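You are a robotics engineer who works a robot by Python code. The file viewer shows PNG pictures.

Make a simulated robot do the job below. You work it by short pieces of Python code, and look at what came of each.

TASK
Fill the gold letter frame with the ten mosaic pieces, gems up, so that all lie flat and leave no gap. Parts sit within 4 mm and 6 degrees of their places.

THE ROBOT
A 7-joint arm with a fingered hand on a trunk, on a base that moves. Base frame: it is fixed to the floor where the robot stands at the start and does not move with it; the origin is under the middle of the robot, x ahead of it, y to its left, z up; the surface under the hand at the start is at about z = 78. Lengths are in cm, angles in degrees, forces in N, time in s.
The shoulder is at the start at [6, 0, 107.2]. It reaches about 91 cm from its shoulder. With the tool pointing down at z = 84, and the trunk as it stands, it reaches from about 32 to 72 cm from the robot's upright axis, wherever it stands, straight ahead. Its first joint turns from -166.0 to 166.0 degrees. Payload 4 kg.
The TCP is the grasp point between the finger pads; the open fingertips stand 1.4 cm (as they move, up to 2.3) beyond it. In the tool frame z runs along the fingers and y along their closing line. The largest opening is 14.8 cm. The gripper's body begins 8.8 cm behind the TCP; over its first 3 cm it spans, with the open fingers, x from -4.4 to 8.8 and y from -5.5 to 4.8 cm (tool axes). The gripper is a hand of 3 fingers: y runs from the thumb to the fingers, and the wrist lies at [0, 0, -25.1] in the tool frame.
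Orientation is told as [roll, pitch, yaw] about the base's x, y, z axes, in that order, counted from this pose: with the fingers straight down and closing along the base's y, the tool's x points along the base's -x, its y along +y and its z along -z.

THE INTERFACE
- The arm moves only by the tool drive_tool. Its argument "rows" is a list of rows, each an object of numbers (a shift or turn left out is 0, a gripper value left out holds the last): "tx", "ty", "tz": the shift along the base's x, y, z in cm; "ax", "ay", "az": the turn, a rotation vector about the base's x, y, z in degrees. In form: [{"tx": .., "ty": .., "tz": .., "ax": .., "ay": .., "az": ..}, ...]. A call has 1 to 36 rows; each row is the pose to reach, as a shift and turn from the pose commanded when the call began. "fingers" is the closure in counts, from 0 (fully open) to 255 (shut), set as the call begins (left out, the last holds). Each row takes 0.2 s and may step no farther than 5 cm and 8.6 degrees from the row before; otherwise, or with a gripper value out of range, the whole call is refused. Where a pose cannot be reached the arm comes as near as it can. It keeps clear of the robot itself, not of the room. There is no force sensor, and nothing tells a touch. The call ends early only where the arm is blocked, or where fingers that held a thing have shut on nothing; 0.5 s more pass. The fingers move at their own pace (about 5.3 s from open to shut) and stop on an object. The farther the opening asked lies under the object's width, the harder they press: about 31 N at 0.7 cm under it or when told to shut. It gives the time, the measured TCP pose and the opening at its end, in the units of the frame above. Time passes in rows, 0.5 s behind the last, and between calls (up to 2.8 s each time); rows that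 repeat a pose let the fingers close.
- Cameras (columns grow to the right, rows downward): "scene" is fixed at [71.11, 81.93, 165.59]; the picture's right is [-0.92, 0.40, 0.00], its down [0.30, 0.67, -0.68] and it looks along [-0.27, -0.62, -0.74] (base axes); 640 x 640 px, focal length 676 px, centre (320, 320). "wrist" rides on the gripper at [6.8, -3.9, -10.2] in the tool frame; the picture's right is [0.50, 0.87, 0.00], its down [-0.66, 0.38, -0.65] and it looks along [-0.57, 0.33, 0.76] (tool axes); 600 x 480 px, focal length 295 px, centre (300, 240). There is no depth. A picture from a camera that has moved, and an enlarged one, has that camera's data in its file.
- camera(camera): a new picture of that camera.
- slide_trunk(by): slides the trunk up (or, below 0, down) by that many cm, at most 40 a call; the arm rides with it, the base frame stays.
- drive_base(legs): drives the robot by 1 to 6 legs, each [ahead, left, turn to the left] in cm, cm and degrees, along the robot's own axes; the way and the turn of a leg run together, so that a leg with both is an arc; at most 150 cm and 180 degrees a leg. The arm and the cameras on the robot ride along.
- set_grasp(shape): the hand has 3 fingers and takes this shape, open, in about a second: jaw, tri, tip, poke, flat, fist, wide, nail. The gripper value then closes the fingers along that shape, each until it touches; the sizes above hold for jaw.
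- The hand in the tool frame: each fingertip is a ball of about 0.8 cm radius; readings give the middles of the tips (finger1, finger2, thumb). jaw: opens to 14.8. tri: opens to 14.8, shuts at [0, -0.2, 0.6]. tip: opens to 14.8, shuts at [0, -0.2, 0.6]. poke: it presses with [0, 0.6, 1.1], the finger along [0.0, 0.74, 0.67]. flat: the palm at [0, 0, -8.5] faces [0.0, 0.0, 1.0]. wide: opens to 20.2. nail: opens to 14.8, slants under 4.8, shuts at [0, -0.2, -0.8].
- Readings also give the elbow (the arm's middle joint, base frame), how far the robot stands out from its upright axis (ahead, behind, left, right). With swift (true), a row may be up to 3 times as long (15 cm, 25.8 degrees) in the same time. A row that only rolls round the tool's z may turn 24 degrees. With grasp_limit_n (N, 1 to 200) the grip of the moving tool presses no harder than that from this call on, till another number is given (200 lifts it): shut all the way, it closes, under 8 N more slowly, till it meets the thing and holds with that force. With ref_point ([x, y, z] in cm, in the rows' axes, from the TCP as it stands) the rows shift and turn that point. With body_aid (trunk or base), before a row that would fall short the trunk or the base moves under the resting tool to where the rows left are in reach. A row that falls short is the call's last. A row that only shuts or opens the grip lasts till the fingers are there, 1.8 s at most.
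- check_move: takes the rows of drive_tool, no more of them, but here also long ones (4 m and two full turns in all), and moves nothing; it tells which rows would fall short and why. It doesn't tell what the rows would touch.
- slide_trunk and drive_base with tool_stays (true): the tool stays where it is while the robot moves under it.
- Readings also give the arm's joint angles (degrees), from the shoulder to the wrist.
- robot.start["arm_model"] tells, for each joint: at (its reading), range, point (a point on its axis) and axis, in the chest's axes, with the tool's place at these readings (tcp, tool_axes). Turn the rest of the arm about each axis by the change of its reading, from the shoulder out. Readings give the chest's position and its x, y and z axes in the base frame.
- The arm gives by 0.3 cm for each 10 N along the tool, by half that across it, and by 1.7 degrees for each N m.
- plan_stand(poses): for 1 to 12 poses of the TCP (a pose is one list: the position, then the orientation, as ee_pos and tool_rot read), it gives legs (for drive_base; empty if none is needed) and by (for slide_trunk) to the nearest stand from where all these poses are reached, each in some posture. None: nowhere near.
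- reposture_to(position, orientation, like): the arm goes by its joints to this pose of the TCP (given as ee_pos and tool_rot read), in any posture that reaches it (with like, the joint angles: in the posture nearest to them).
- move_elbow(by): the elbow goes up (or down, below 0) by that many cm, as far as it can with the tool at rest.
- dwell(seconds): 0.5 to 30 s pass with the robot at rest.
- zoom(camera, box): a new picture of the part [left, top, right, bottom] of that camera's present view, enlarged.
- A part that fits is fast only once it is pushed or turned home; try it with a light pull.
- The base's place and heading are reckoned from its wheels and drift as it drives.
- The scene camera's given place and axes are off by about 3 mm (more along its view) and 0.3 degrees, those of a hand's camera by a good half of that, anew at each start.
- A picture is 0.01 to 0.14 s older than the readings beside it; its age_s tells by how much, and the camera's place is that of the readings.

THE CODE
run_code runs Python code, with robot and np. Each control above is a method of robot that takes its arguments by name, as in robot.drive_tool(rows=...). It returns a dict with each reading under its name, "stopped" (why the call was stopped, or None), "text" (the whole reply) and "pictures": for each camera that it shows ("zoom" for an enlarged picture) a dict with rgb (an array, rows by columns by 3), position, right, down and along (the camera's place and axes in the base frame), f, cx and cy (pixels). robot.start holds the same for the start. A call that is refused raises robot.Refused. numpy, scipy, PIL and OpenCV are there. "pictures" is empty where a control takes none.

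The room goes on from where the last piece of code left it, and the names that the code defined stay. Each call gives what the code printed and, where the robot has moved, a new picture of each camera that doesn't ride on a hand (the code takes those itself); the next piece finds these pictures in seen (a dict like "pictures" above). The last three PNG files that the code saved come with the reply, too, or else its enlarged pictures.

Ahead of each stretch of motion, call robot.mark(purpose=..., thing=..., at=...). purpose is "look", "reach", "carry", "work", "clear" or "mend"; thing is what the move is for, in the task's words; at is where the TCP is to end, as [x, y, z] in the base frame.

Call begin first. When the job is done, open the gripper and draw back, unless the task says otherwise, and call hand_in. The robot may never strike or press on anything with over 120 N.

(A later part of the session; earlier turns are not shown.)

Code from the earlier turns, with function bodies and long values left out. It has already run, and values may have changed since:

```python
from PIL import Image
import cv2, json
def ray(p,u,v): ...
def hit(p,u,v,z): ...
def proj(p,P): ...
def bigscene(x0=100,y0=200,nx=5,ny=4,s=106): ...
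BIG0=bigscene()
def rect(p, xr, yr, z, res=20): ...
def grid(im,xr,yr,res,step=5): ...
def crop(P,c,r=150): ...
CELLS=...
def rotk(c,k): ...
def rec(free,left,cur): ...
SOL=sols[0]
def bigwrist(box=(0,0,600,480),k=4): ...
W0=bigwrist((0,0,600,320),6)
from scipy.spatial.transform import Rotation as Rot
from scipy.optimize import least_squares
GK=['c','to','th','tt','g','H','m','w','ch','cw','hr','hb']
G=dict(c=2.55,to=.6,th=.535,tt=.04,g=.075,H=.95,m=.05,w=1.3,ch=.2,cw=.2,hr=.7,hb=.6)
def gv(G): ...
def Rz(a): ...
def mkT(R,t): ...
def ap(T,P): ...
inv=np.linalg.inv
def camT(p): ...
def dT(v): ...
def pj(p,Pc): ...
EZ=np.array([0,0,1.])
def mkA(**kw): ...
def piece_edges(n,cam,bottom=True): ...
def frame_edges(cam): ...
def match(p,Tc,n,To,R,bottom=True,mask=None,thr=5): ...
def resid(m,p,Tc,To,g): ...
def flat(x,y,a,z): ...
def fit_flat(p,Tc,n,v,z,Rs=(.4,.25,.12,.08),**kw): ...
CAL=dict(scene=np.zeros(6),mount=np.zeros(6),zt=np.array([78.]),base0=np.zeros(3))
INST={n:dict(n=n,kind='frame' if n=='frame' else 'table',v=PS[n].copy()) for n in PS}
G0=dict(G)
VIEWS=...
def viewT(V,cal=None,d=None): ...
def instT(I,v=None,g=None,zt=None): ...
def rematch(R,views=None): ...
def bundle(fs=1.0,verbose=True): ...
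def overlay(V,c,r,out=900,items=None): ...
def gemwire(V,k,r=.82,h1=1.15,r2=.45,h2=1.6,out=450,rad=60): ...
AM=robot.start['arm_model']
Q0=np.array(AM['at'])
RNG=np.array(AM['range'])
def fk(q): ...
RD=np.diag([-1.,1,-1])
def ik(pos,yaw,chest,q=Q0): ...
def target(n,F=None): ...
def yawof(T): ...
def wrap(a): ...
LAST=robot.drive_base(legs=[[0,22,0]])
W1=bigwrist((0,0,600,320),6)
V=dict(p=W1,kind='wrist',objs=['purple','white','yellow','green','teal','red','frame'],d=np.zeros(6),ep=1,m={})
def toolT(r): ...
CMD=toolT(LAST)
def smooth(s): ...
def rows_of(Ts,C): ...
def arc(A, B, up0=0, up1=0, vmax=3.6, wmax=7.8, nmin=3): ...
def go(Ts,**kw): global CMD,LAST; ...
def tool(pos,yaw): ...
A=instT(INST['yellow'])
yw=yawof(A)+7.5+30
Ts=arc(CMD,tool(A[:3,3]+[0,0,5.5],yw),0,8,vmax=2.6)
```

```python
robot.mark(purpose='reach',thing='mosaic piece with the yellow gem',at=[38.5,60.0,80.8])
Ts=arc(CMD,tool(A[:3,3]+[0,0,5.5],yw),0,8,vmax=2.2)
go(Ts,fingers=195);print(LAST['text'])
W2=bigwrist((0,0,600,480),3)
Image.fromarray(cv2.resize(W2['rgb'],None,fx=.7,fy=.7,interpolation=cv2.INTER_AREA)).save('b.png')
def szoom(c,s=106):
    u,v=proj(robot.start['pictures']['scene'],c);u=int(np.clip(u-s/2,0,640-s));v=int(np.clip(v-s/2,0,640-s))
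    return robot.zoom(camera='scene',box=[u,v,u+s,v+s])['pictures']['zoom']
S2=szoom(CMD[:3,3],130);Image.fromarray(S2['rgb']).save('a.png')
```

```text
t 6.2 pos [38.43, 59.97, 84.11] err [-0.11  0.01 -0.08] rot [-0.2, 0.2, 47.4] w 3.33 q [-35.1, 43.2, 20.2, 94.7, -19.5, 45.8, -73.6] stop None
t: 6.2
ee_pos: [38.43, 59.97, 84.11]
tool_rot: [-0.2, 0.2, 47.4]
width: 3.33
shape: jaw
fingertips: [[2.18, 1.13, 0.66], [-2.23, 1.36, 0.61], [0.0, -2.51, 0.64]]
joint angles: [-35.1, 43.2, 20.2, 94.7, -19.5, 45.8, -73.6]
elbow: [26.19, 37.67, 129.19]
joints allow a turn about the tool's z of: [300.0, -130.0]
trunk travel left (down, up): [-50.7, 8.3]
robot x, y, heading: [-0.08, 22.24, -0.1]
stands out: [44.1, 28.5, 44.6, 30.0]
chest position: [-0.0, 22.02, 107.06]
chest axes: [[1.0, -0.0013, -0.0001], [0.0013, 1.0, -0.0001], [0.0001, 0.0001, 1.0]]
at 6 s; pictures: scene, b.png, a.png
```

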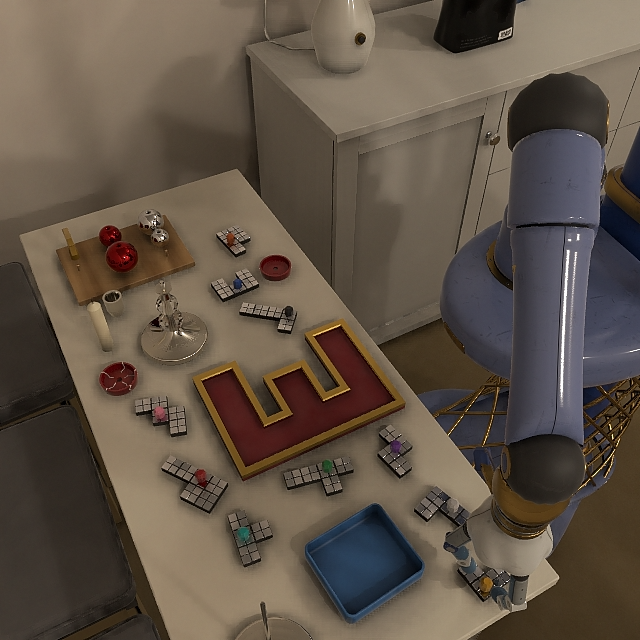

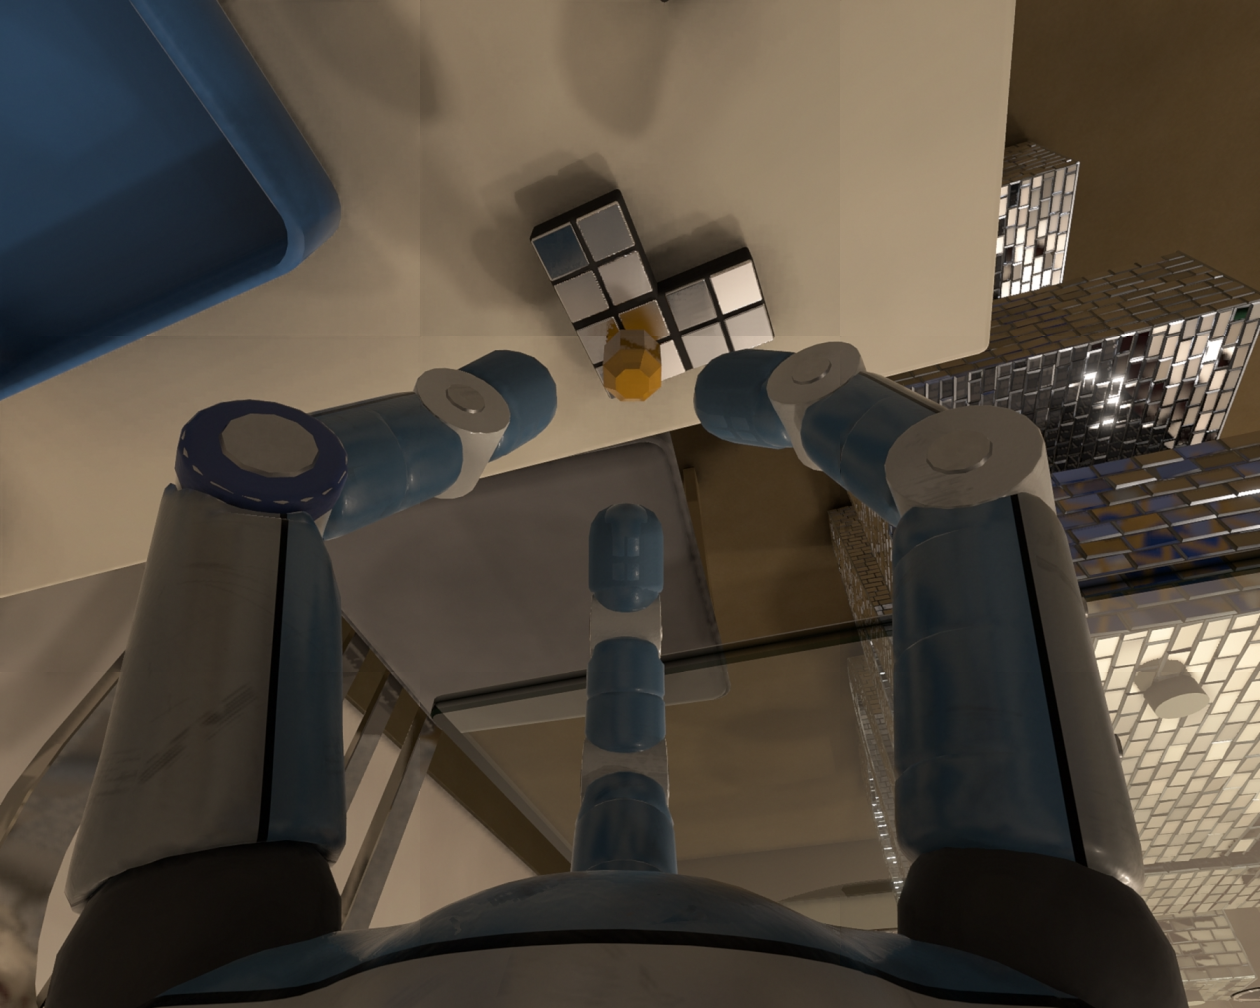

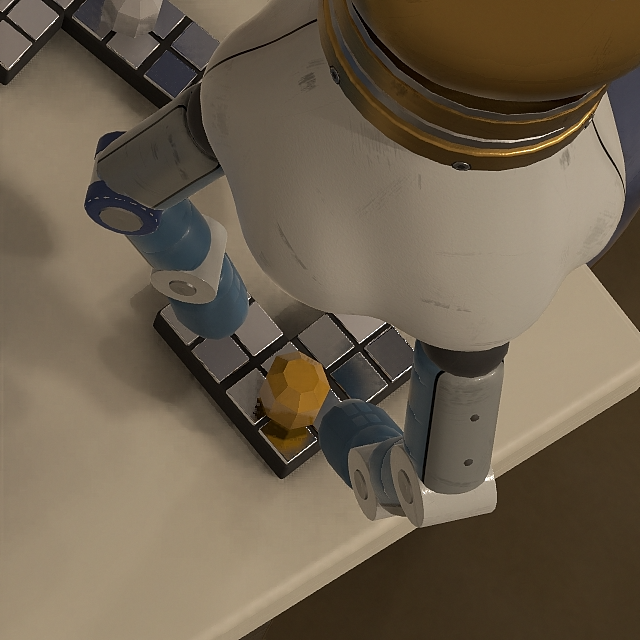

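```python
def handcaps(r):
    T=toolT(r);C=[]
    for tp in r['fingertips']:
        tp=np.array(tp);rt=np.hypot(*tp[:2]);u=np.r_[tp[:2]/rt,0]
        pts=[tp,u*(rt+1.2)-.9*EZ,u*(3.9+.6*rt)-3.5*EZ,u*3.7-8.3*EZ]
        for a,b,rad in zip(pts[:-1],pts[1:],[1.0,1.15,1.3]): C.append((ap(T,a),ap(T,b),rad))
    C.append((ap(T,[0,0,-11.5]),ap(T,[0,0,-27]),5.0))
    return C
def segmask(C):
    def f(P,cam):
        ok=np.ones(len(P),bool);D=cam-P;Ln=np.linalg.norm(D,axis=1);D=D/Ln[:,None]
        for a,b,rad in C:
            for s in np.linspace(0,1,int(np.linalg.norm(b-a)/rad*2.5)+2):
                c=a+(b-a)*s-P;t=np.clip((c*D).sum(1),0,Ln);ok&=np.linalg.norm(c-t[:,None]*D,axis=1)>rad
        return ok
    return f
V=dict(p=W2,kind='wrist',objs=['yellow'],d=np.zeros(6),ep=1,m={},mask=segmask(handcaps(LAST)),r=LAST)
v,m,e=fit_flat(W2,viewT(V),'yellow',INST['yellow']['v'],instT(INST['yellow'])[2,3],mask=V['mask']);print(v-INST['yellow']['v'],e);V['m']['yellow']=m
VIEWS.append(V);bundle(3,False);rematch(.08);bundle(1);print(V['d'])
for k,I in INST.items(): print(k,I['v'].round(2),I['sd'].round(2))
def tipview(V,r,rad,out=900):
    p=V['p'];Tc=viewT(V);T=toolT(r);c=ap(T,[0,0,.6]);im=overlay(V,c,rad,out,items=[]);u=pj(p,ap(inv(Tc),c)).astype(int);s=out/(2*rad)
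    for tp in r['fingertips']:
        q=ap(inv(Tc)@T,np.array(tp));d=q/np.linalg.norm(q);e1=np.cross(d,[0,1,0]);e1/=np.linalg.norm(e1);e2=np.cross(d,e1)
        for a in np.linspace(0,6.28,40):
            w=(pj(p,q+.8*(np.cos(a)*e1+np.sin(a)*e2))-u+rad)*s;cv2.circle(im,(int(w[0]),int(w[1])),1,(255,255,0),-1)
    for a,b,_ in handcaps(r)[:-1]:
        w=(pj(p,ap(inv(Tc),np.array([a,b])))-u+rad)*s;cv2.line(im,tuple(int(x) for x in w[0]),tuple(int(x) for x in w[1]),(0,255,0),1)
    return im
Image.fromarray(np.hstack([tipview(V,LAST,300),tipview(dict(p=S2,kind='scene',d=None),LAST,220)])).save('a.png')
MNOM=inv(toolT(LAST))@camT(W2);print(MNOM.round(4),(inv(toolT(robot.start))@camT(W0)).round(4))
```

```text
[-0.12610065 -0.18118958  0.02536876] 0.005870473555169821
med 0.007
scene [-0.369  0.1    0.677 -0.064  0.187  0.185] +- [0.171 0.14  0.212 0.015 0.111 0.119]
mount [-0.225  0.041 -0.03   0.006 -0.012 -0.074] +- [0.067 0.118 0.13  0.045 0.107 0.12 ]
zt [77.718] +- [0.18]
base0 [-0.036 -0.032 -0.098] +- [0.086 0.085 0.083]
{'c': 2.514, 'to': 0.606, 'th': 0.537, 'tt': 0.023, 'g': 0.073, 'H': 0.932, 'm': 0.075, 'w': 1.216, 'ch': 0.266, 'cw': 0.2, 'hr': 0.773, 'hb': 0.744}
[-0.00341982  0.0101197   0.00145038 -0.01014134 -0.00376158 -0.00131599]
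orange [ 46.39 -16.65  11.78] [0.21 0.17 0.22]
blue [49.34 -4.15  7.74] [0.18 0.16 0.17]
black [ 43.42   5.79 -35.82] [0.15 0.13 0.17]
pink [ 69.52  17.39 -11.99] [0.15 0.17 0.18]
red [ 66.97  30.33 -50.97] [0.13 0.15 0.17]
teal [64.38 40.96 -2.29] [0.11 0.14 0.18]
green [49.98 36.22 -7.26] [0.09 0.11 0.17]
purple [39.44 37.33 14.48] [0.08 0.08 0.17]
white [36.72 48.81 21.19] [0.07 0.08 0.17]
yellow [38.66 59.77 10.28] [0.07 0.08 0.18]
frame [37.78 13.55  3.73] [0.13 0.11 0.16]
[[ 0.5026 -0.6539 -0.5655  6.9152]
 [ 0.8645  0.38    0.329  -4.12  ]
 [-0.0003 -0.6543  0.7563 -9.9216]
 [ 0.      0.      0.      1.    ]] [[  0.4994  -0.6553  -0.5668   6.8367]
 [  0.8664   0.3781   0.3262  -3.8481]
 [  0.0005  -0.654    0.7565 -10.11  ]
 [  0.       0.       0.       1.    ]]
at 6 s; pictures: a.png
```

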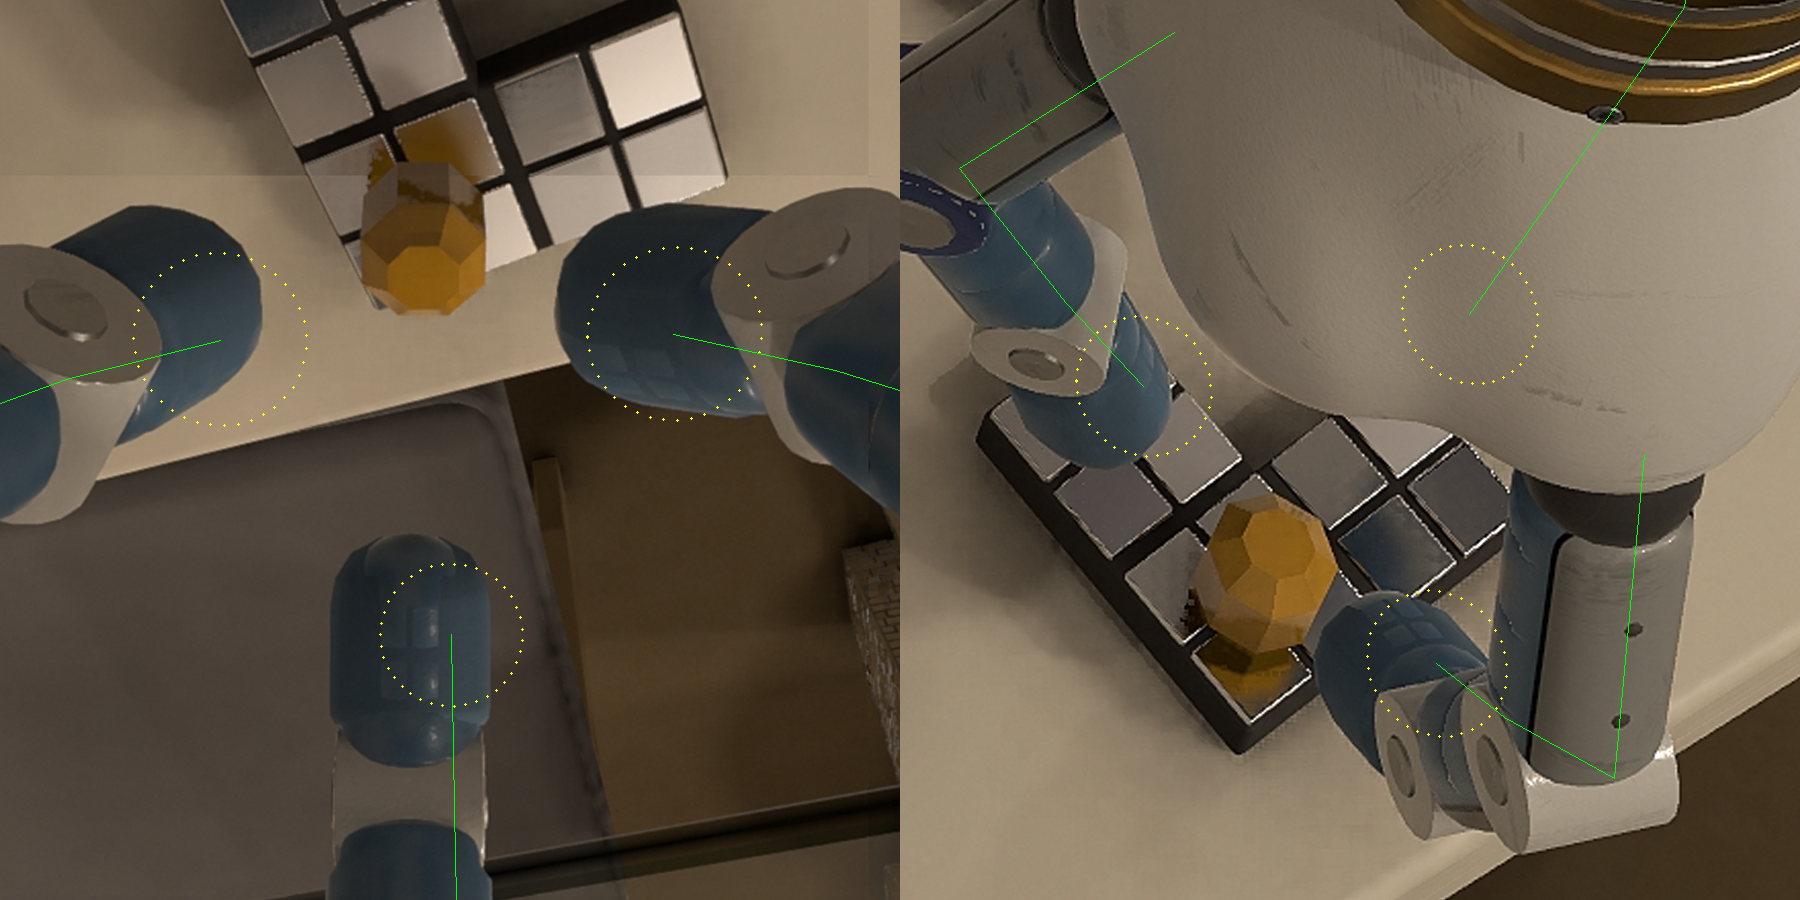

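```python
print(W2['position'],W2['right'],W2['along'])
for i in range(2):
    w=robot.camera(camera='wrist');print(w.keys(),w['text']);p=w['pictures']['wrist'];print(p['position'],p['right'],p['along'],p['age_s'])
M0=inv(toolT(robot.start))@camT(W0)
print((camT(p)@inv(M0)).round(3),CMD.round(3))
print((inv(tool([37.23,42.24,110.87],0))@camT(W1)).round(4))
W2b=bigwrist((200,0,400,320),3)
Image.fromarray(np.hstack([W2['rgb'][:960,600:1200],W2b['rgb']])).save('a.png')
```

```text
[36.78 52.14 94.07] [-0.9766  0.2152 -0.001 ] [ 0.1407  0.6352 -0.7594]
dict_keys(['stopped', 'text', 'taken', 'pictures']) taken
[36.78 52.14 94.07] [-0.9766  0.2152 -0.001 ] [ 0.1407  0.6352 -0.7594] 0.014
dict_keys(['stopped', 'text', 'taken', 'pictures']) taken
[36.78 52.14 94.07] [-0.9766  0.2152 -0.001 ] [ 0.1407  0.6352 -0.7594] 0.014
[[-0.674 -0.739 -0.    38.542]
 [-0.739  0.674 -0.004 59.74 ]
 [ 0.004 -0.003 -1.    83.926]
 [ 0.     0.     0.     1.   ]] [[-0.672 -0.74   0.    38.543]
 [-0.74   0.672  0.    59.964]
 [ 0.     0.    -1.    84.188]
 [ 0.     0.     0.     1.   ]]
[[  0.4994  -0.656   -0.566    6.77  ]
 [  0.8664   0.3782   0.3262  -3.79  ]
 [  0.      -0.6532   0.7572 -10.08  ]
 [  0.       0.       0.       1.    ]]
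at 6 s; pictures: a.png
```

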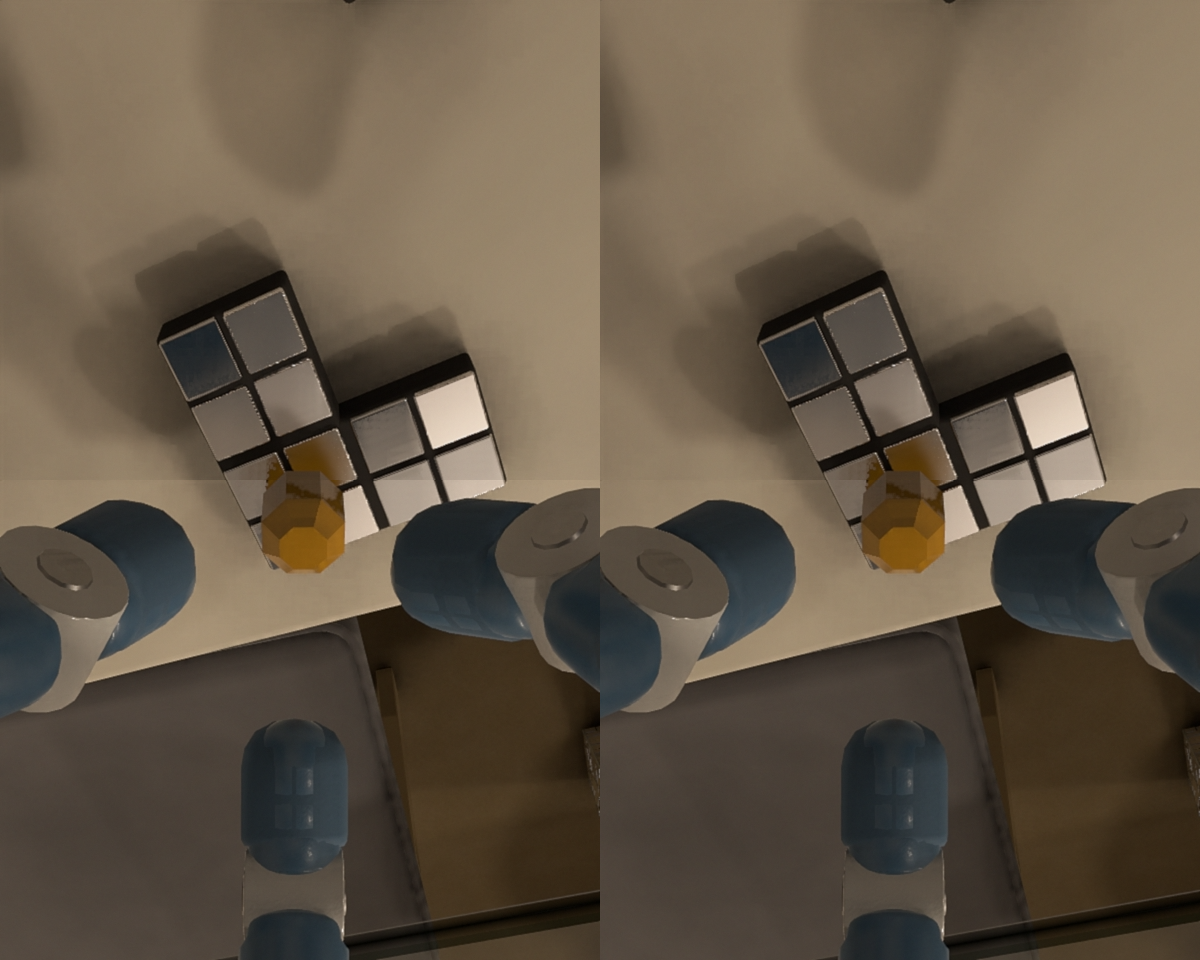

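```python
def toolT(r): return r['T'] if 'T' in r else mkT(Rot.from_euler('xyz',r['tool_rot'],degrees=True).as_matrix()@RD,r['ee_pos'])
LAST['T']=camT(W2)@inv(M0)
V['mask']=segmask(handcaps(LAST))
Image.fromarray(np.hstack([tipview(V,LAST,300),tipview(dict(p=S2,kind='scene',d=None),LAST,220)])).save('a.png')
print(inv(LAST['T'])@instT(INST['yellow']))
```

```text
[[-0.79506998 -0.60650747  0.00352251 -0.11931766]
 [-0.60651647  0.79506666 -0.00260292 -0.05138487]
 [-0.00122194 -0.00420596 -0.99999041  5.27541928]
 [ 0.          0.          0.          1.        ]]
at 6 s; pictures: a.png
```

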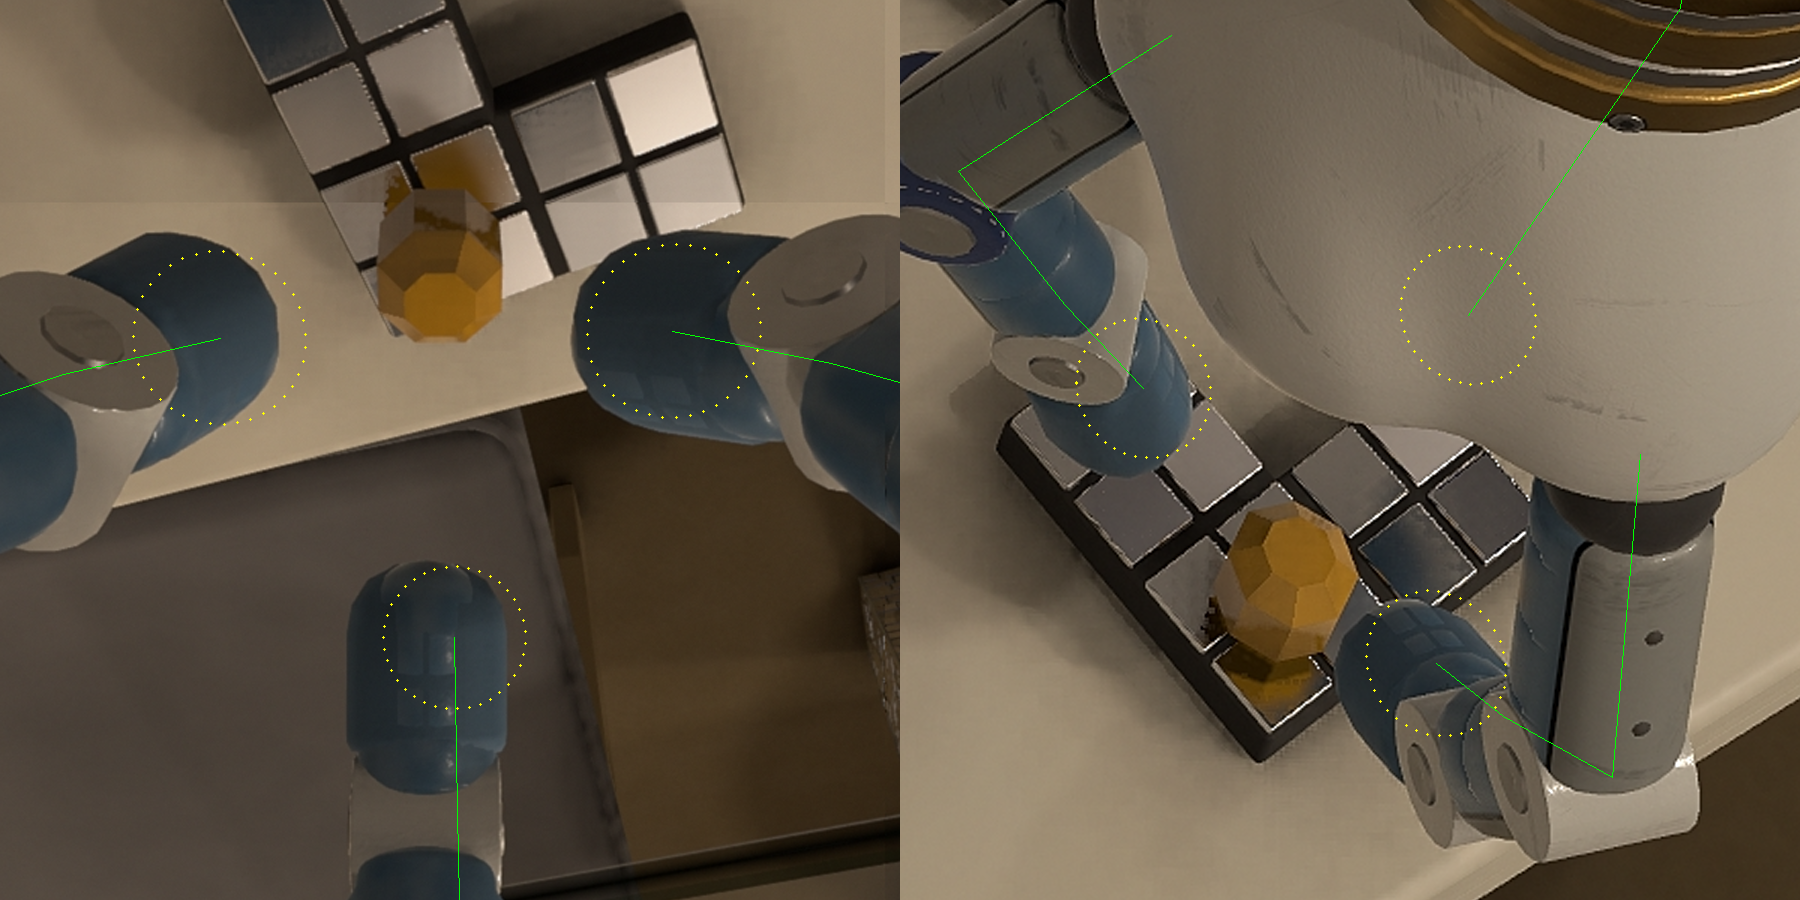

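```python
import inspect
def bundle(fs=1.0,verbose=True):
    bl={};x0=[];pm=[];ps=[]
    def add(k,v,mean,sig):
        bl[k]=slice(len(x0),len(x0)+len(v));x0.extend(v);pm.extend(np.broadcast_to(mean,len(v)));ps.extend(np.broadcast_to(sig,len(v)))
    add('scene',CAL['scene'],0,[.5,.5,.7,.4,.4,.4]);add('mount',CAL['mount'],0,.001);add('zt',CAL['zt'],78,.5);add('base0',CAL['base0'],0,.3)
    add('g',gv(G),gv(G0),[.003]+[.1]*11)
    for k,I in INST.items(): add(('i',k),I['v'],I['v'],10)
    for j,V in enumerate(VIEWS):
        if V['kind']=='wrist': add(('v',j),V['d'],0,[.1,.1,.1,.15,.15,.15])
    x=np.array(x0,float);pm=np.array(pm);ps=np.array(ps)
    def rr(x,j,k):
        V=VIEWS[j];cal={c:x[bl[c]] for c in CAL};g=x[bl['g']]
        return resid(V['m'][k],V['p'],viewT(V,cal,x[bl[('v',j)]] if V['kind']=='wrist' else None),instT(INST[k],x[bl[('i',k)]],g,cal['zt'][0]),g)
    for it in range(6):
        Hh=np.diag(1/ps**2);b=(x-pm)/ps**2;allr=[]
        for j,V in enumerate(VIEWS):
            for k,m in V['m'].items():
                ks=['zt','g',('i',k)]+(['scene'] if V['kind']=='scene' else ['mount',('v',j)]+(['base0'] if V['ep']==0 else []))
                idx=np.concatenate([np.arange(bl[q].start,bl[q].stop) for q in ks]); r=rr(x,j,k);J=np.zeros((len(r),len(idx)))
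                for c,i in enumerate(idx):
                    y=x.copy();y[i]+=1e-4;J[:,c]=(rr(y,j,k)-r)/1e-4
                sg=fs*np.hypot(.5,.008*m['sc']); w=1/(1+(r/sg)**2)/sg**2/6
                Hh[np.ix_(idx,idx)]+=J.T@(J*w[:,None]);b[idx]+=J.T@(w*r);allr.append(r/m['sc'])
        x=x-np.linalg.solve(Hh,b)
    sd=np.sqrt(np.diag(inv(Hh)))
    for c in CAL: CAL[c]=x[bl[c]].copy()
    G.update(zip(GK,x[bl['g']]))
    for k,I in INST.items(): I['v']=x[bl[('i',k)]].copy();I['sd']=sd[bl[('i',k)]]
    for j,V in enumerate(VIEWS):
        if V['kind']=='wrist': V['d']=x[bl[('v',j)]].copy()
    if verbose:
        print('med',np.median(np.abs(np.concatenate(allr))).round(4))
        for c in ['scene','zt']: print(c,CAL[c].round(3),'+-',sd[bl[c]].round(3))
        print({k:round(float(v),3) for k,v in G.items()})
G0['c']=2.5
bundle(3,False);bundle(1,False);rematch(.08);bundle(1)
for V in VIEWS: print(V['d'].round(2))
V=VIEWS[-1]
def desc(T):
    R=T[:3,:3]@RD if T[2,2]<0 else T[:3,:3]
    return np.r_[T[:3,3],Rot.from_matrix(R).as_euler('xyz',degrees=True)].round(2)
ACT=viewT(V)@inv(M0);A=instT(INST['yellow']);print('act',desc(ACT),'cmd',desc(CMD),'piece',desc(A))
GZ=1.74
def corrected(want,act,rot=True):
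    R=want[:3,:3]@act[:3,:3].T if rot else np.eye(3)
    return mkT(R@CMD[:3,:3],CMD[:3,3]+want[:3,3]-act[:3,3])
B=corrected(tool(A[:3,3]+GZ*EZ,yawof(A)+37.5),ACT,False);print(desc(B))
go(arc(CMD,B,0,1.5,vmax=1.0)+[B])
W3=bigwrist((200,0,400,320),3)
V=dict(p=W3,kind='wrist',objs=['yellow'],d=VIEWS[-1]['d'].copy(),ep=1,m={})
print('camtool',desc(camT(W3)@inv(M0)));LAST['T']=viewT(V)@inv(M0);V['mask']=segmask(handcaps(LAST))
v,m,e=fit_flat(W3,viewT(V),'yellow',INST['yellow']['v'],A[2,3],mask=V['mask']);V['m']['yellow']=m
VIEWS.append(V);bundle(3,False);rematch(.08,[V]);bundle(1,False)
ACT=LAST['T']=viewT(V)@inv(M0);A=instT(INST['yellow']);print('act',desc(ACT),'rel',(ACT[:3,3]-A[:3,3]).round(2),V['d'].round(2))
S2=szoom(CMD[:3,3],106)
Image.fromarray(np.hstack([tipview(V,LAST,300),tipview(dict(p=S2,kind='scene',d=None),LAST,260)])).save('a.png')
```

```text
med 0.0066
scene [-0.062  0.158  1.033 -0.061  0.184  0.179] +- [0.123 0.076 0.109 0.015 0.074 0.078]
zt [77.858] +- [0.073]
{'c': 2.501, 'to': 0.602, 'th': 0.534, 'tt': 0.022, 'g': 0.074, 'H': 0.929, 'm': 0.071, 'w': 1.207, 'ch': 0.264, 'cw': 0.2, 'hr': 0.78, 'hb': 0.739}
[0. 0. 0. 0. 0. 0.]
[ 0.   -0.02  0.02  0.01 -0.02 -0.01]
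[-0.02 -0.06 -0.01  0.01 -0.02 -0.1 ]
[-0.03  0.1  -0.02 -0.05 -0.01 -0.02]
act [38.59 59.8  84.02 -0.14  0.15 47.63] cmd [38.54 59.96 84.19  0.    0.   47.76] piece [38.46 59.82 78.79  0.    0.   10.27]
[38.41 59.98 80.7   0.    0.   47.76]
t 8.0 pos [38.51, 60.02, 80.79] err [0.1  0.04 0.09] rot [-0.2, 0.2, 47.4] w 3.33 q [-36.1, 46.9, 18.9, 94.8, -21.0, 42.0, -72.3] stop None
camtool [38.54 59.83 80.76 -0.18  0.2  47.51]
act [38.52 59.85 80.7  -0.19  0.22 47.55] rel [0.05 0.06 1.88] [ 0.02 -0.02  0.06  0.02  0.02 -0.02]
at 8 s; pictures: scene, a.png
```

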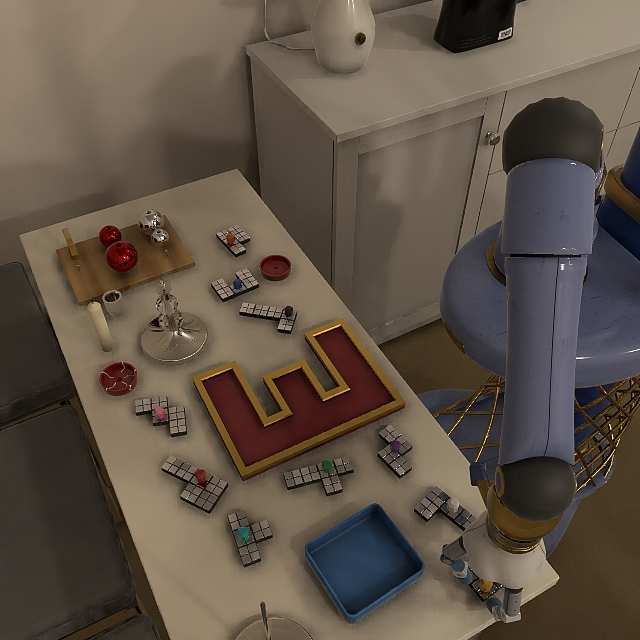

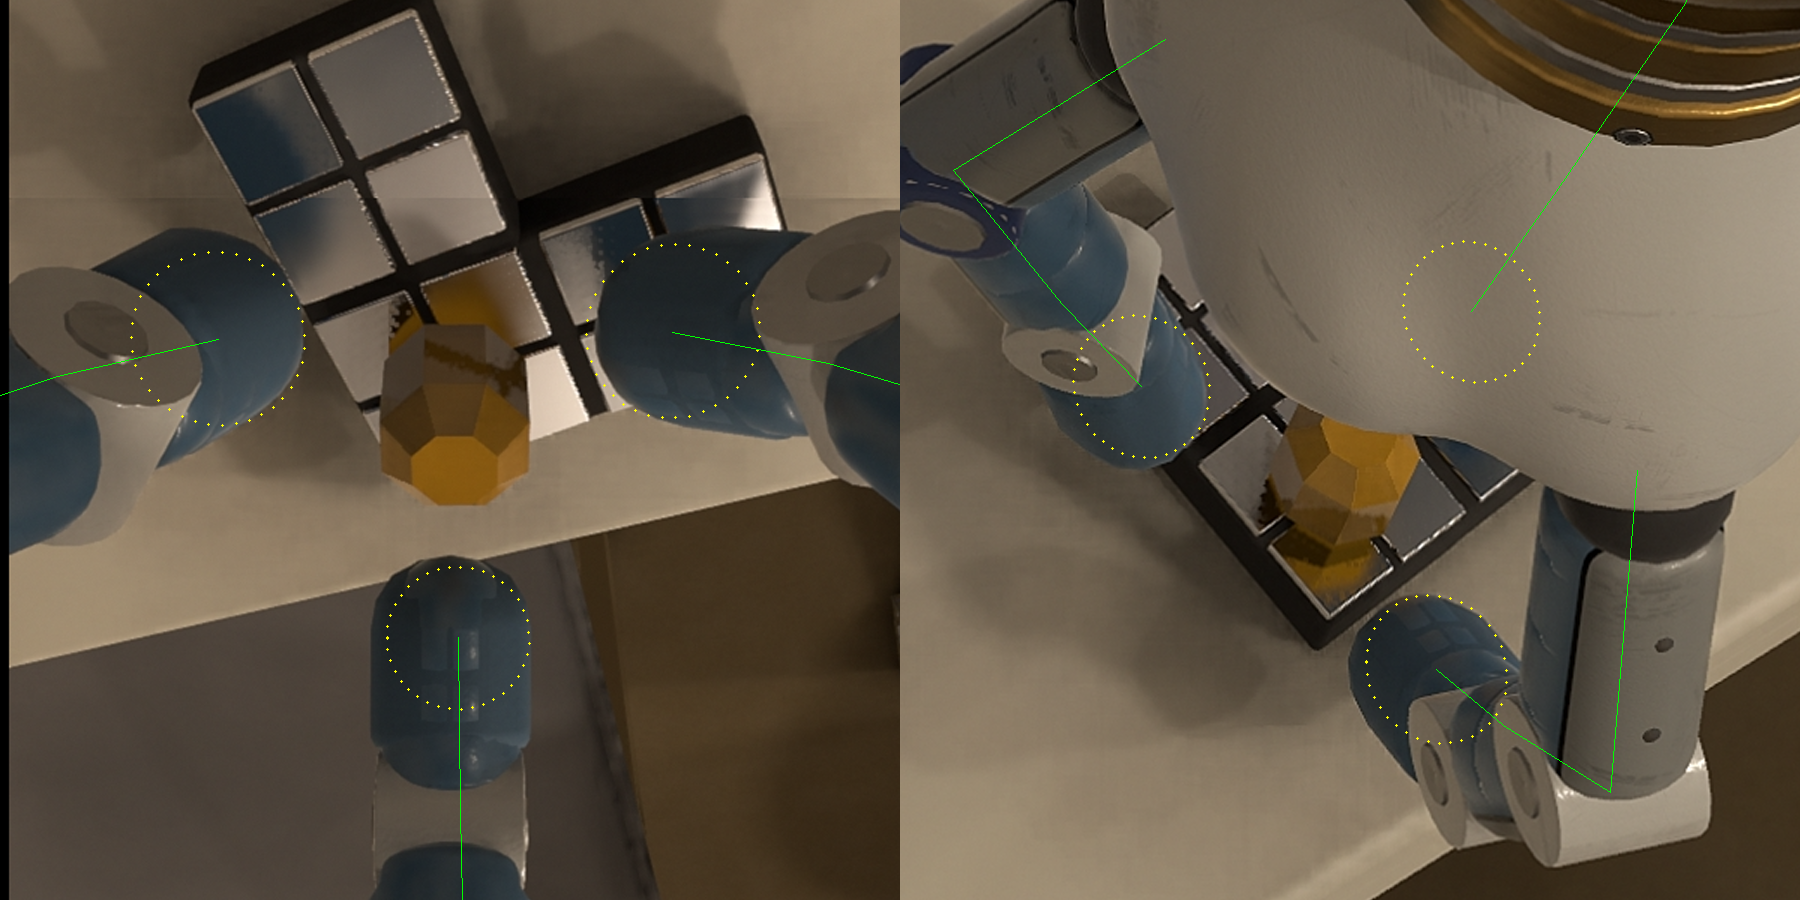

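```python
B=CMD.copy();B[:3,3]+=[-.04,-.05,-.12]
go([B]*3,fingers=255,grasp_limit_n=14);print(LAST['fingertips'])
def fit6(obs,T0,n,Rs=(.2,.12,.07,.05),bottom=False,sig=(2,2,2,10,10,10)):
    # obs: list of (pic,camT,mask); pose of object n
    T=T0.copy()
    for R in Rs:
        ms=[(match(p,Tc,n,T,R,bottom=bottom,mask=mk),p,Tc) for p,Tc,mk in obs];ms=[x for x in ms if x[0] is not None]
        def upd(x): return mkT(Rot.from_rotvec(np.radians(x[3:])).as_matrix()@T[:3,:3],T[:3,3]+x[:3])
        def f(x): return np.concatenate([resid(m,p,Tc,upd(x),gv(G))/np.hypot(.5,.008*m['sc']) for m,p,Tc in ms]+[x/np.array(sig)])
        s=least_squares(f,np.zeros(6),loss='cauchy',f_scale=max(1,R/.05));T=upd(s.x)
    sd=np.sqrt(np.diag(inv(s.jac.T@s.jac))*3)
    return T,ms,dict(n=[(len(m['q']),m['tot']) for m,_,_ in ms],med=round(float(np.median(np.abs(s.fun))),2),sd=sd.round(2))
W4=bigwrist((200,0,400,320),3);Tc=camT(W4)@dT(V['d']);LAST['T']=Tc@inv(M0)
T,ms,info=fit6([(W4,Tc,segmask(handcaps(LAST)))],A,'yellow',bottom=True);print(desc(T),desc(LAST['T']),info)
HELD=inv(LAST['T'])@T;print(HELD.round(3))
V4=dict(p=W4,kind='wrist',d=V['d'],ep=1)
S2=szoom(CMD[:3,3],106)
Image.fromarray(np.hstack([tipview(V4,LAST,300),tipview(dict(p=S2,kind='scene',d=None),LAST,260)])).save('a.png')
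```

```text
t 9.0 pos [38.45, 59.93, 80.66] err [0.08 0.   0.08] rot [-0.2, 0.2, 47.4] w 0.5 q [-36.1, 46.9, 18.9, 95.0, -21.0, 41.8, -72.2] stop None
[[1.32, 0.76, 0.73], [-1.32, 0.8, 0.73], [0.02, -1.31, 0.63]]
[38.3  60.   78.73  0.83 -0.97 11.39] [38.35 59.86 80.5  -0.14  0.04 47.56] {'n': [(67, 70)], 'med': 0.5, 'sd': array([0.01, 0.02, 0.05, 0.68, 1.06, 0.36])}
[[-0.807 -0.59   0.023 -0.064]
 [-0.59   0.807 -0.004  0.131]
 [-0.016 -0.017 -1.     1.769]
 [ 0.     0.     0.     1.   ]]
at 9 s; pictures: scene, a.png
```

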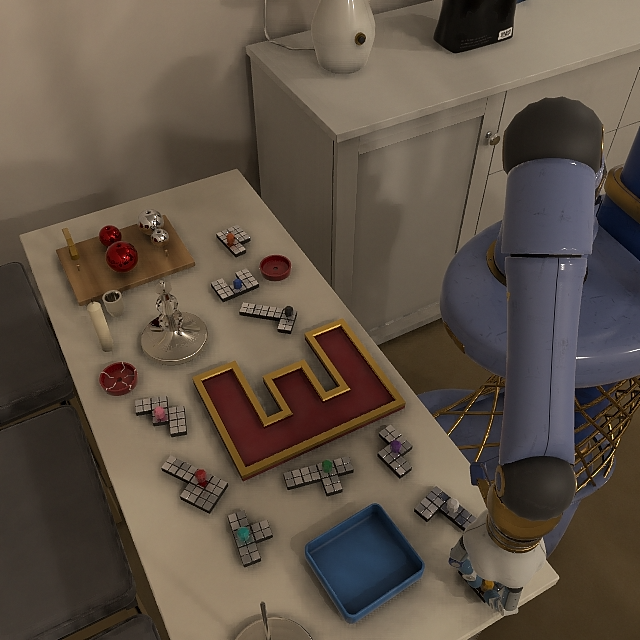

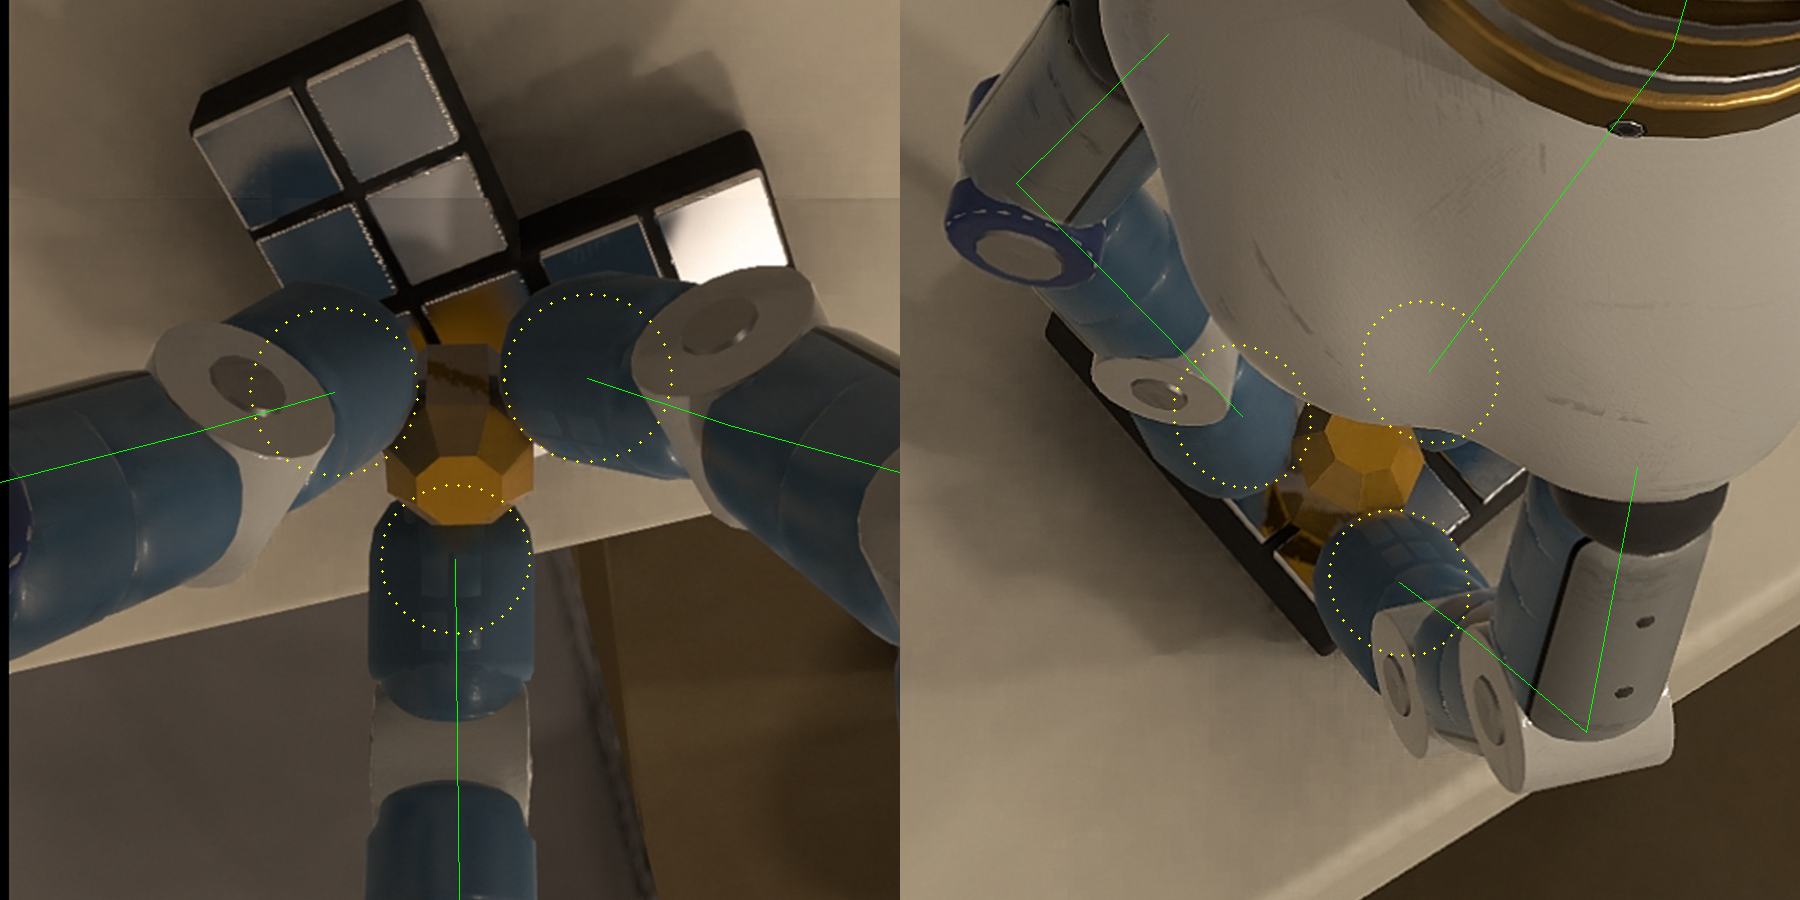

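```python
WHERE={n:instT(INST[n]) for n in CELLS};PLACED=[]
def obstacles(skip):
    O=[(63.2,3.0,5.8,80,'candlebase'),(63.2,3,2.3,93,'candle'),(66.5,59,1,104,'rod'),(66.5,59,6,80,'rodbase'),(41.6,-5.5,3.2,80.5,'cup'),(73.8,8.3,3.2,80.5,'cup2')]
    O+=[(x,y,2.2,82,'tray') for x in(47,50,53,56.5) for y in(47.5,50.5,53,56)]
    for n,T in WHERE.items():
        if n!=skip:
            O.append((T[0,3],T[1,3],.85,T[2,3]+1.8,n))
    return O
def clearance(Ts,held=None,n=None,rt=2.5,T0=None):
    Ts=[CMD if T0 is None else T0]+list(Ts);best=(99,None)
    pts=[(np.array([r*np.cos(a),r*np.sin(a),z]),rad) for a in np.radians([30,150,270]) for r,z,rad in[(rt,.65,.95),(rt+1.3,-.9,1.1),(3.9+.6*rt+.3,-3.5,1.4)]]+[(np.array([6.8,-3.9,-10.2]),3),(np.array([0,0,-12.]),5.5)]
    for a,b in zip(Ts[:-1],Ts[1:]):
        for s in(.25,.5,.75,1):
            T=a*(1-s)+b*s
            for x,y,r,z,nm in obstacles(n):
                for p_,rad in pts:
                    q=ap(T,p_);c=np.hypot(max(np.hypot(q[0]-x,q[1]-y)-r,0),max(q[2]-z,0))-rad
                    if c<best[0]: best=(round(c,2),nm,'hand',T[:3,3].round(1))
                if held is not None:
                    q=ap(T@held,[[(c[0]+i)*2.5,(c[1]+j)*2.5,-.95] for c in CELLS[n] for i in(-.48,0,.48) for j in(-.48,0,.48)])
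                    c=np.hypot(np.maximum(np.hypot(q[:,0]-x,q[:,1]-y)-r,0),np.maximum(q[:,2]-z,0)).min()
                    if c<best[0]: best=(round(c,2),nm,'piece',T[:3,3].round(1))
    return best
def up(T,h): T=T.copy();T[2,3]+=h;return T
def piececaps(n,T,body=True):
    C=[(ap(T,[0,0,.5]),ap(T,[0,0,1.1]),1.0)]
    if body:
        for c in CELLS[n]:
            for i in(-.6,.6): C.append((ap(T,[c[0]*2.5+i,c[1]*2.5-.6,-.45]),ap(T,[c[0]*2.5+i,c[1]*2.5+.6,-.45]),.92))
    return C
def scene_at(c,s=106):
    u,v=proj(robot.start['pictures']['scene'],c);u=int(np.clip(u-s,0,640-2*s));v=int(np.clip(v-s,0,640-2*s))
    return bigscene(u,v,2,2,s)
def sceneT(): return camT(BIG0)@dT(CAL['scene'])
def ov(p,Tc,c,r,items,out=900):
    u,v=pj(p,ap(inv(Tc),np.array(c,float))).astype(int);s=out/(2*r)
    im=cv2.warpAffine(p['rgb'],np.array([[s,0,-(u-r)*s+.5*s-.5],[0,s,-(v-r)*s+.5*s-.5]]),(out,out),flags=cv2.INTER_CUBIC)
    for m,To in items:
        for a in pj(p,ap(inv(Tc)@To,m['A']@gv(G))): cv2.circle(im,(int((a[0]-u+r)*s),int((a[1]-v+r)*s)),1,(0,255,0),-1)
    return im
def fitcam(p,Tc0,objs,mask,Rs=(.3,.18,.1,.06),Tinit=None):
    Tt=Tc0@inv(M0);x=np.zeros(6)
    def upd(x): return mkT(Rot.from_rotvec(np.radians(x[3:])).as_matrix()@Tt[:3,:3],Tt[:3,3]+x[:3])@M0
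    for R in Rs:
        ms=[(match(p,upd(x),n,T,R,bottom=(n not in PLACED),mask=mask),T) for n,T in objs.items()];ms=[a for a in ms if a[0] is not None and len(a[0]['q'])>=10]
        s=least_squares(lambda x:np.concatenate([resid(m,p,upd(x),T,gv(G))/np.hypot(.5,.008*m['sc']) for m,T in ms]+[x/np.array([.1,.1,.1,.1,.1,.1])]),x,loss='cauchy',f_scale=max(1,R/.05));x=s.x
    return upd(x),ms,dict(n={m['n']:(len(m['q']),m['tot']) for m,_ in ms},med=round(float(np.median(np.abs(s.fun))),2),d=x.round(2))
LOG=[]
def measure(n,held):
    global ACT,PT,HELD,LW,LS
    W=bigwrist((0,0,600,320),3);S=scene_at(target(n)[:3,3]);Ts_=sceneT()
    r=dict(LAST);r['T']=camT(W)@inv(M0)
    gems=[c for k in PLACED if k!=n for c in piececaps(k,WHERE[k],False)]
    objs={k:T for k,T in WHERE.items() if k!=n};objs['frame']=instT(INST['frame'])
    Tc,ms,info=fitcam(W,camT(W),objs,segmask(handcaps(r)+piececaps(n,r['T']@held)));print('cam',info)
    ACT=r['T']=Tc@inv(M0);mk=segmask(handcaps(r)+gems)
    T,ms2,info=fit6([(W,Tc,mk),(S,Ts_,mk)],ACT@held,n);print('piece',info)
    PT=T;HELD=inv(ACT)@T;F=instT(INST['frame']);E=target(n)
    e=F[:3,:3].T@(T[:3,3]-E[:3,3]);rv=np.degrees(Rot.from_matrix(T[:3,:3]@E[:3,:3].T).as_rotvec())
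    print('ERR(frame axes)',e.round(3),'rot',rv.round(2),'| act-cmd',(desc(ACT)-desc(CMD)).round(2),'| held',HELD[:3,3].round(2),'slip',desc(inv(held)@HELD))
    LW,LS=(W,Tc),S;LOG.append(dict(n=n,W=W,Tc=Tc,r=r,PT=T,CMD=CMD.copy(),placed=list(PLACED)))
    Image.fromarray(np.hstack([ov(W,Tc,ap(ACT,[.9,-.5,1.7]),450,ms+[(m,T) for m,p,_ in ms2 if p is W]),ov(S,Ts_,T[:3,3],380,[(m,T) for m,p,_ in ms2 if p is S])])).save('a.png')
    return e,rv
n='yellow'
HELD=inv(LAST['T'])@flat(T[0,3],T[1,3],yawof(T),T[2,3])
B=up(target(n),1.5)@inv(HELD);B=tool(B[:3,3],yawof(B[:3,:3]@RD))
Ts=arc(CMD,B,9,8);c=clearance(Ts,HELD,n,1.5);print(len(Ts),c,desc(B));assert c[0]>1
robot.mark(purpose='carry',thing='mosaic piece with the yellow gem',at=[float(x) for x in (B[:3,3]-1.5*EZ).round(1)])
go(Ts+[B]);print(LAST['fingertips'])
measure(n,HELD)
```

```text
17 (np.float64(2.11), 'tray', 'hand', array([38.4, 59.9, 80.8])) [ 39.95  13.96  82.83   0.     0.   -50.11]
t 13.0 pos [40.03, 13.97, 82.84] err [0.08 0.01 0.01] rot [0.1, 0.0, -50.1] w 1.05 q [7.9, 26.2, -5.9, 129.4, 6.4, 24.7, -59.0] stop None
[[1.06, 0.59, 0.58], [-1.24, 0.68, 0.56], [0.04, -1.14, 0.56]]
cam {'n': {'black': (78, 79), 'frame': (110, 114)}, 'med': 1.04, 'd': array([ 0.03,  0.07, -0.07, -0.08,  0.01,  0.26])}
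piece {'n': [(51, 60), (45, 47)], 'med': 0.4, 'sd': array([0.02, 0.01, 0.02, 0.47, 1.  , 0.34])}
ERR(frame axes) [-0.024 -0.069  1.579] rot [-0.07  0.23  1.12] | act-cmd [-0.06 -0.04 -0.05  0.06 -0.04  0.22] | held [-0.11  0.14  1.64] slip [ 0.04  0.03  0.13 -0.45 -0.1   0.89]
at 13 s; pictures: scene, a.png
```

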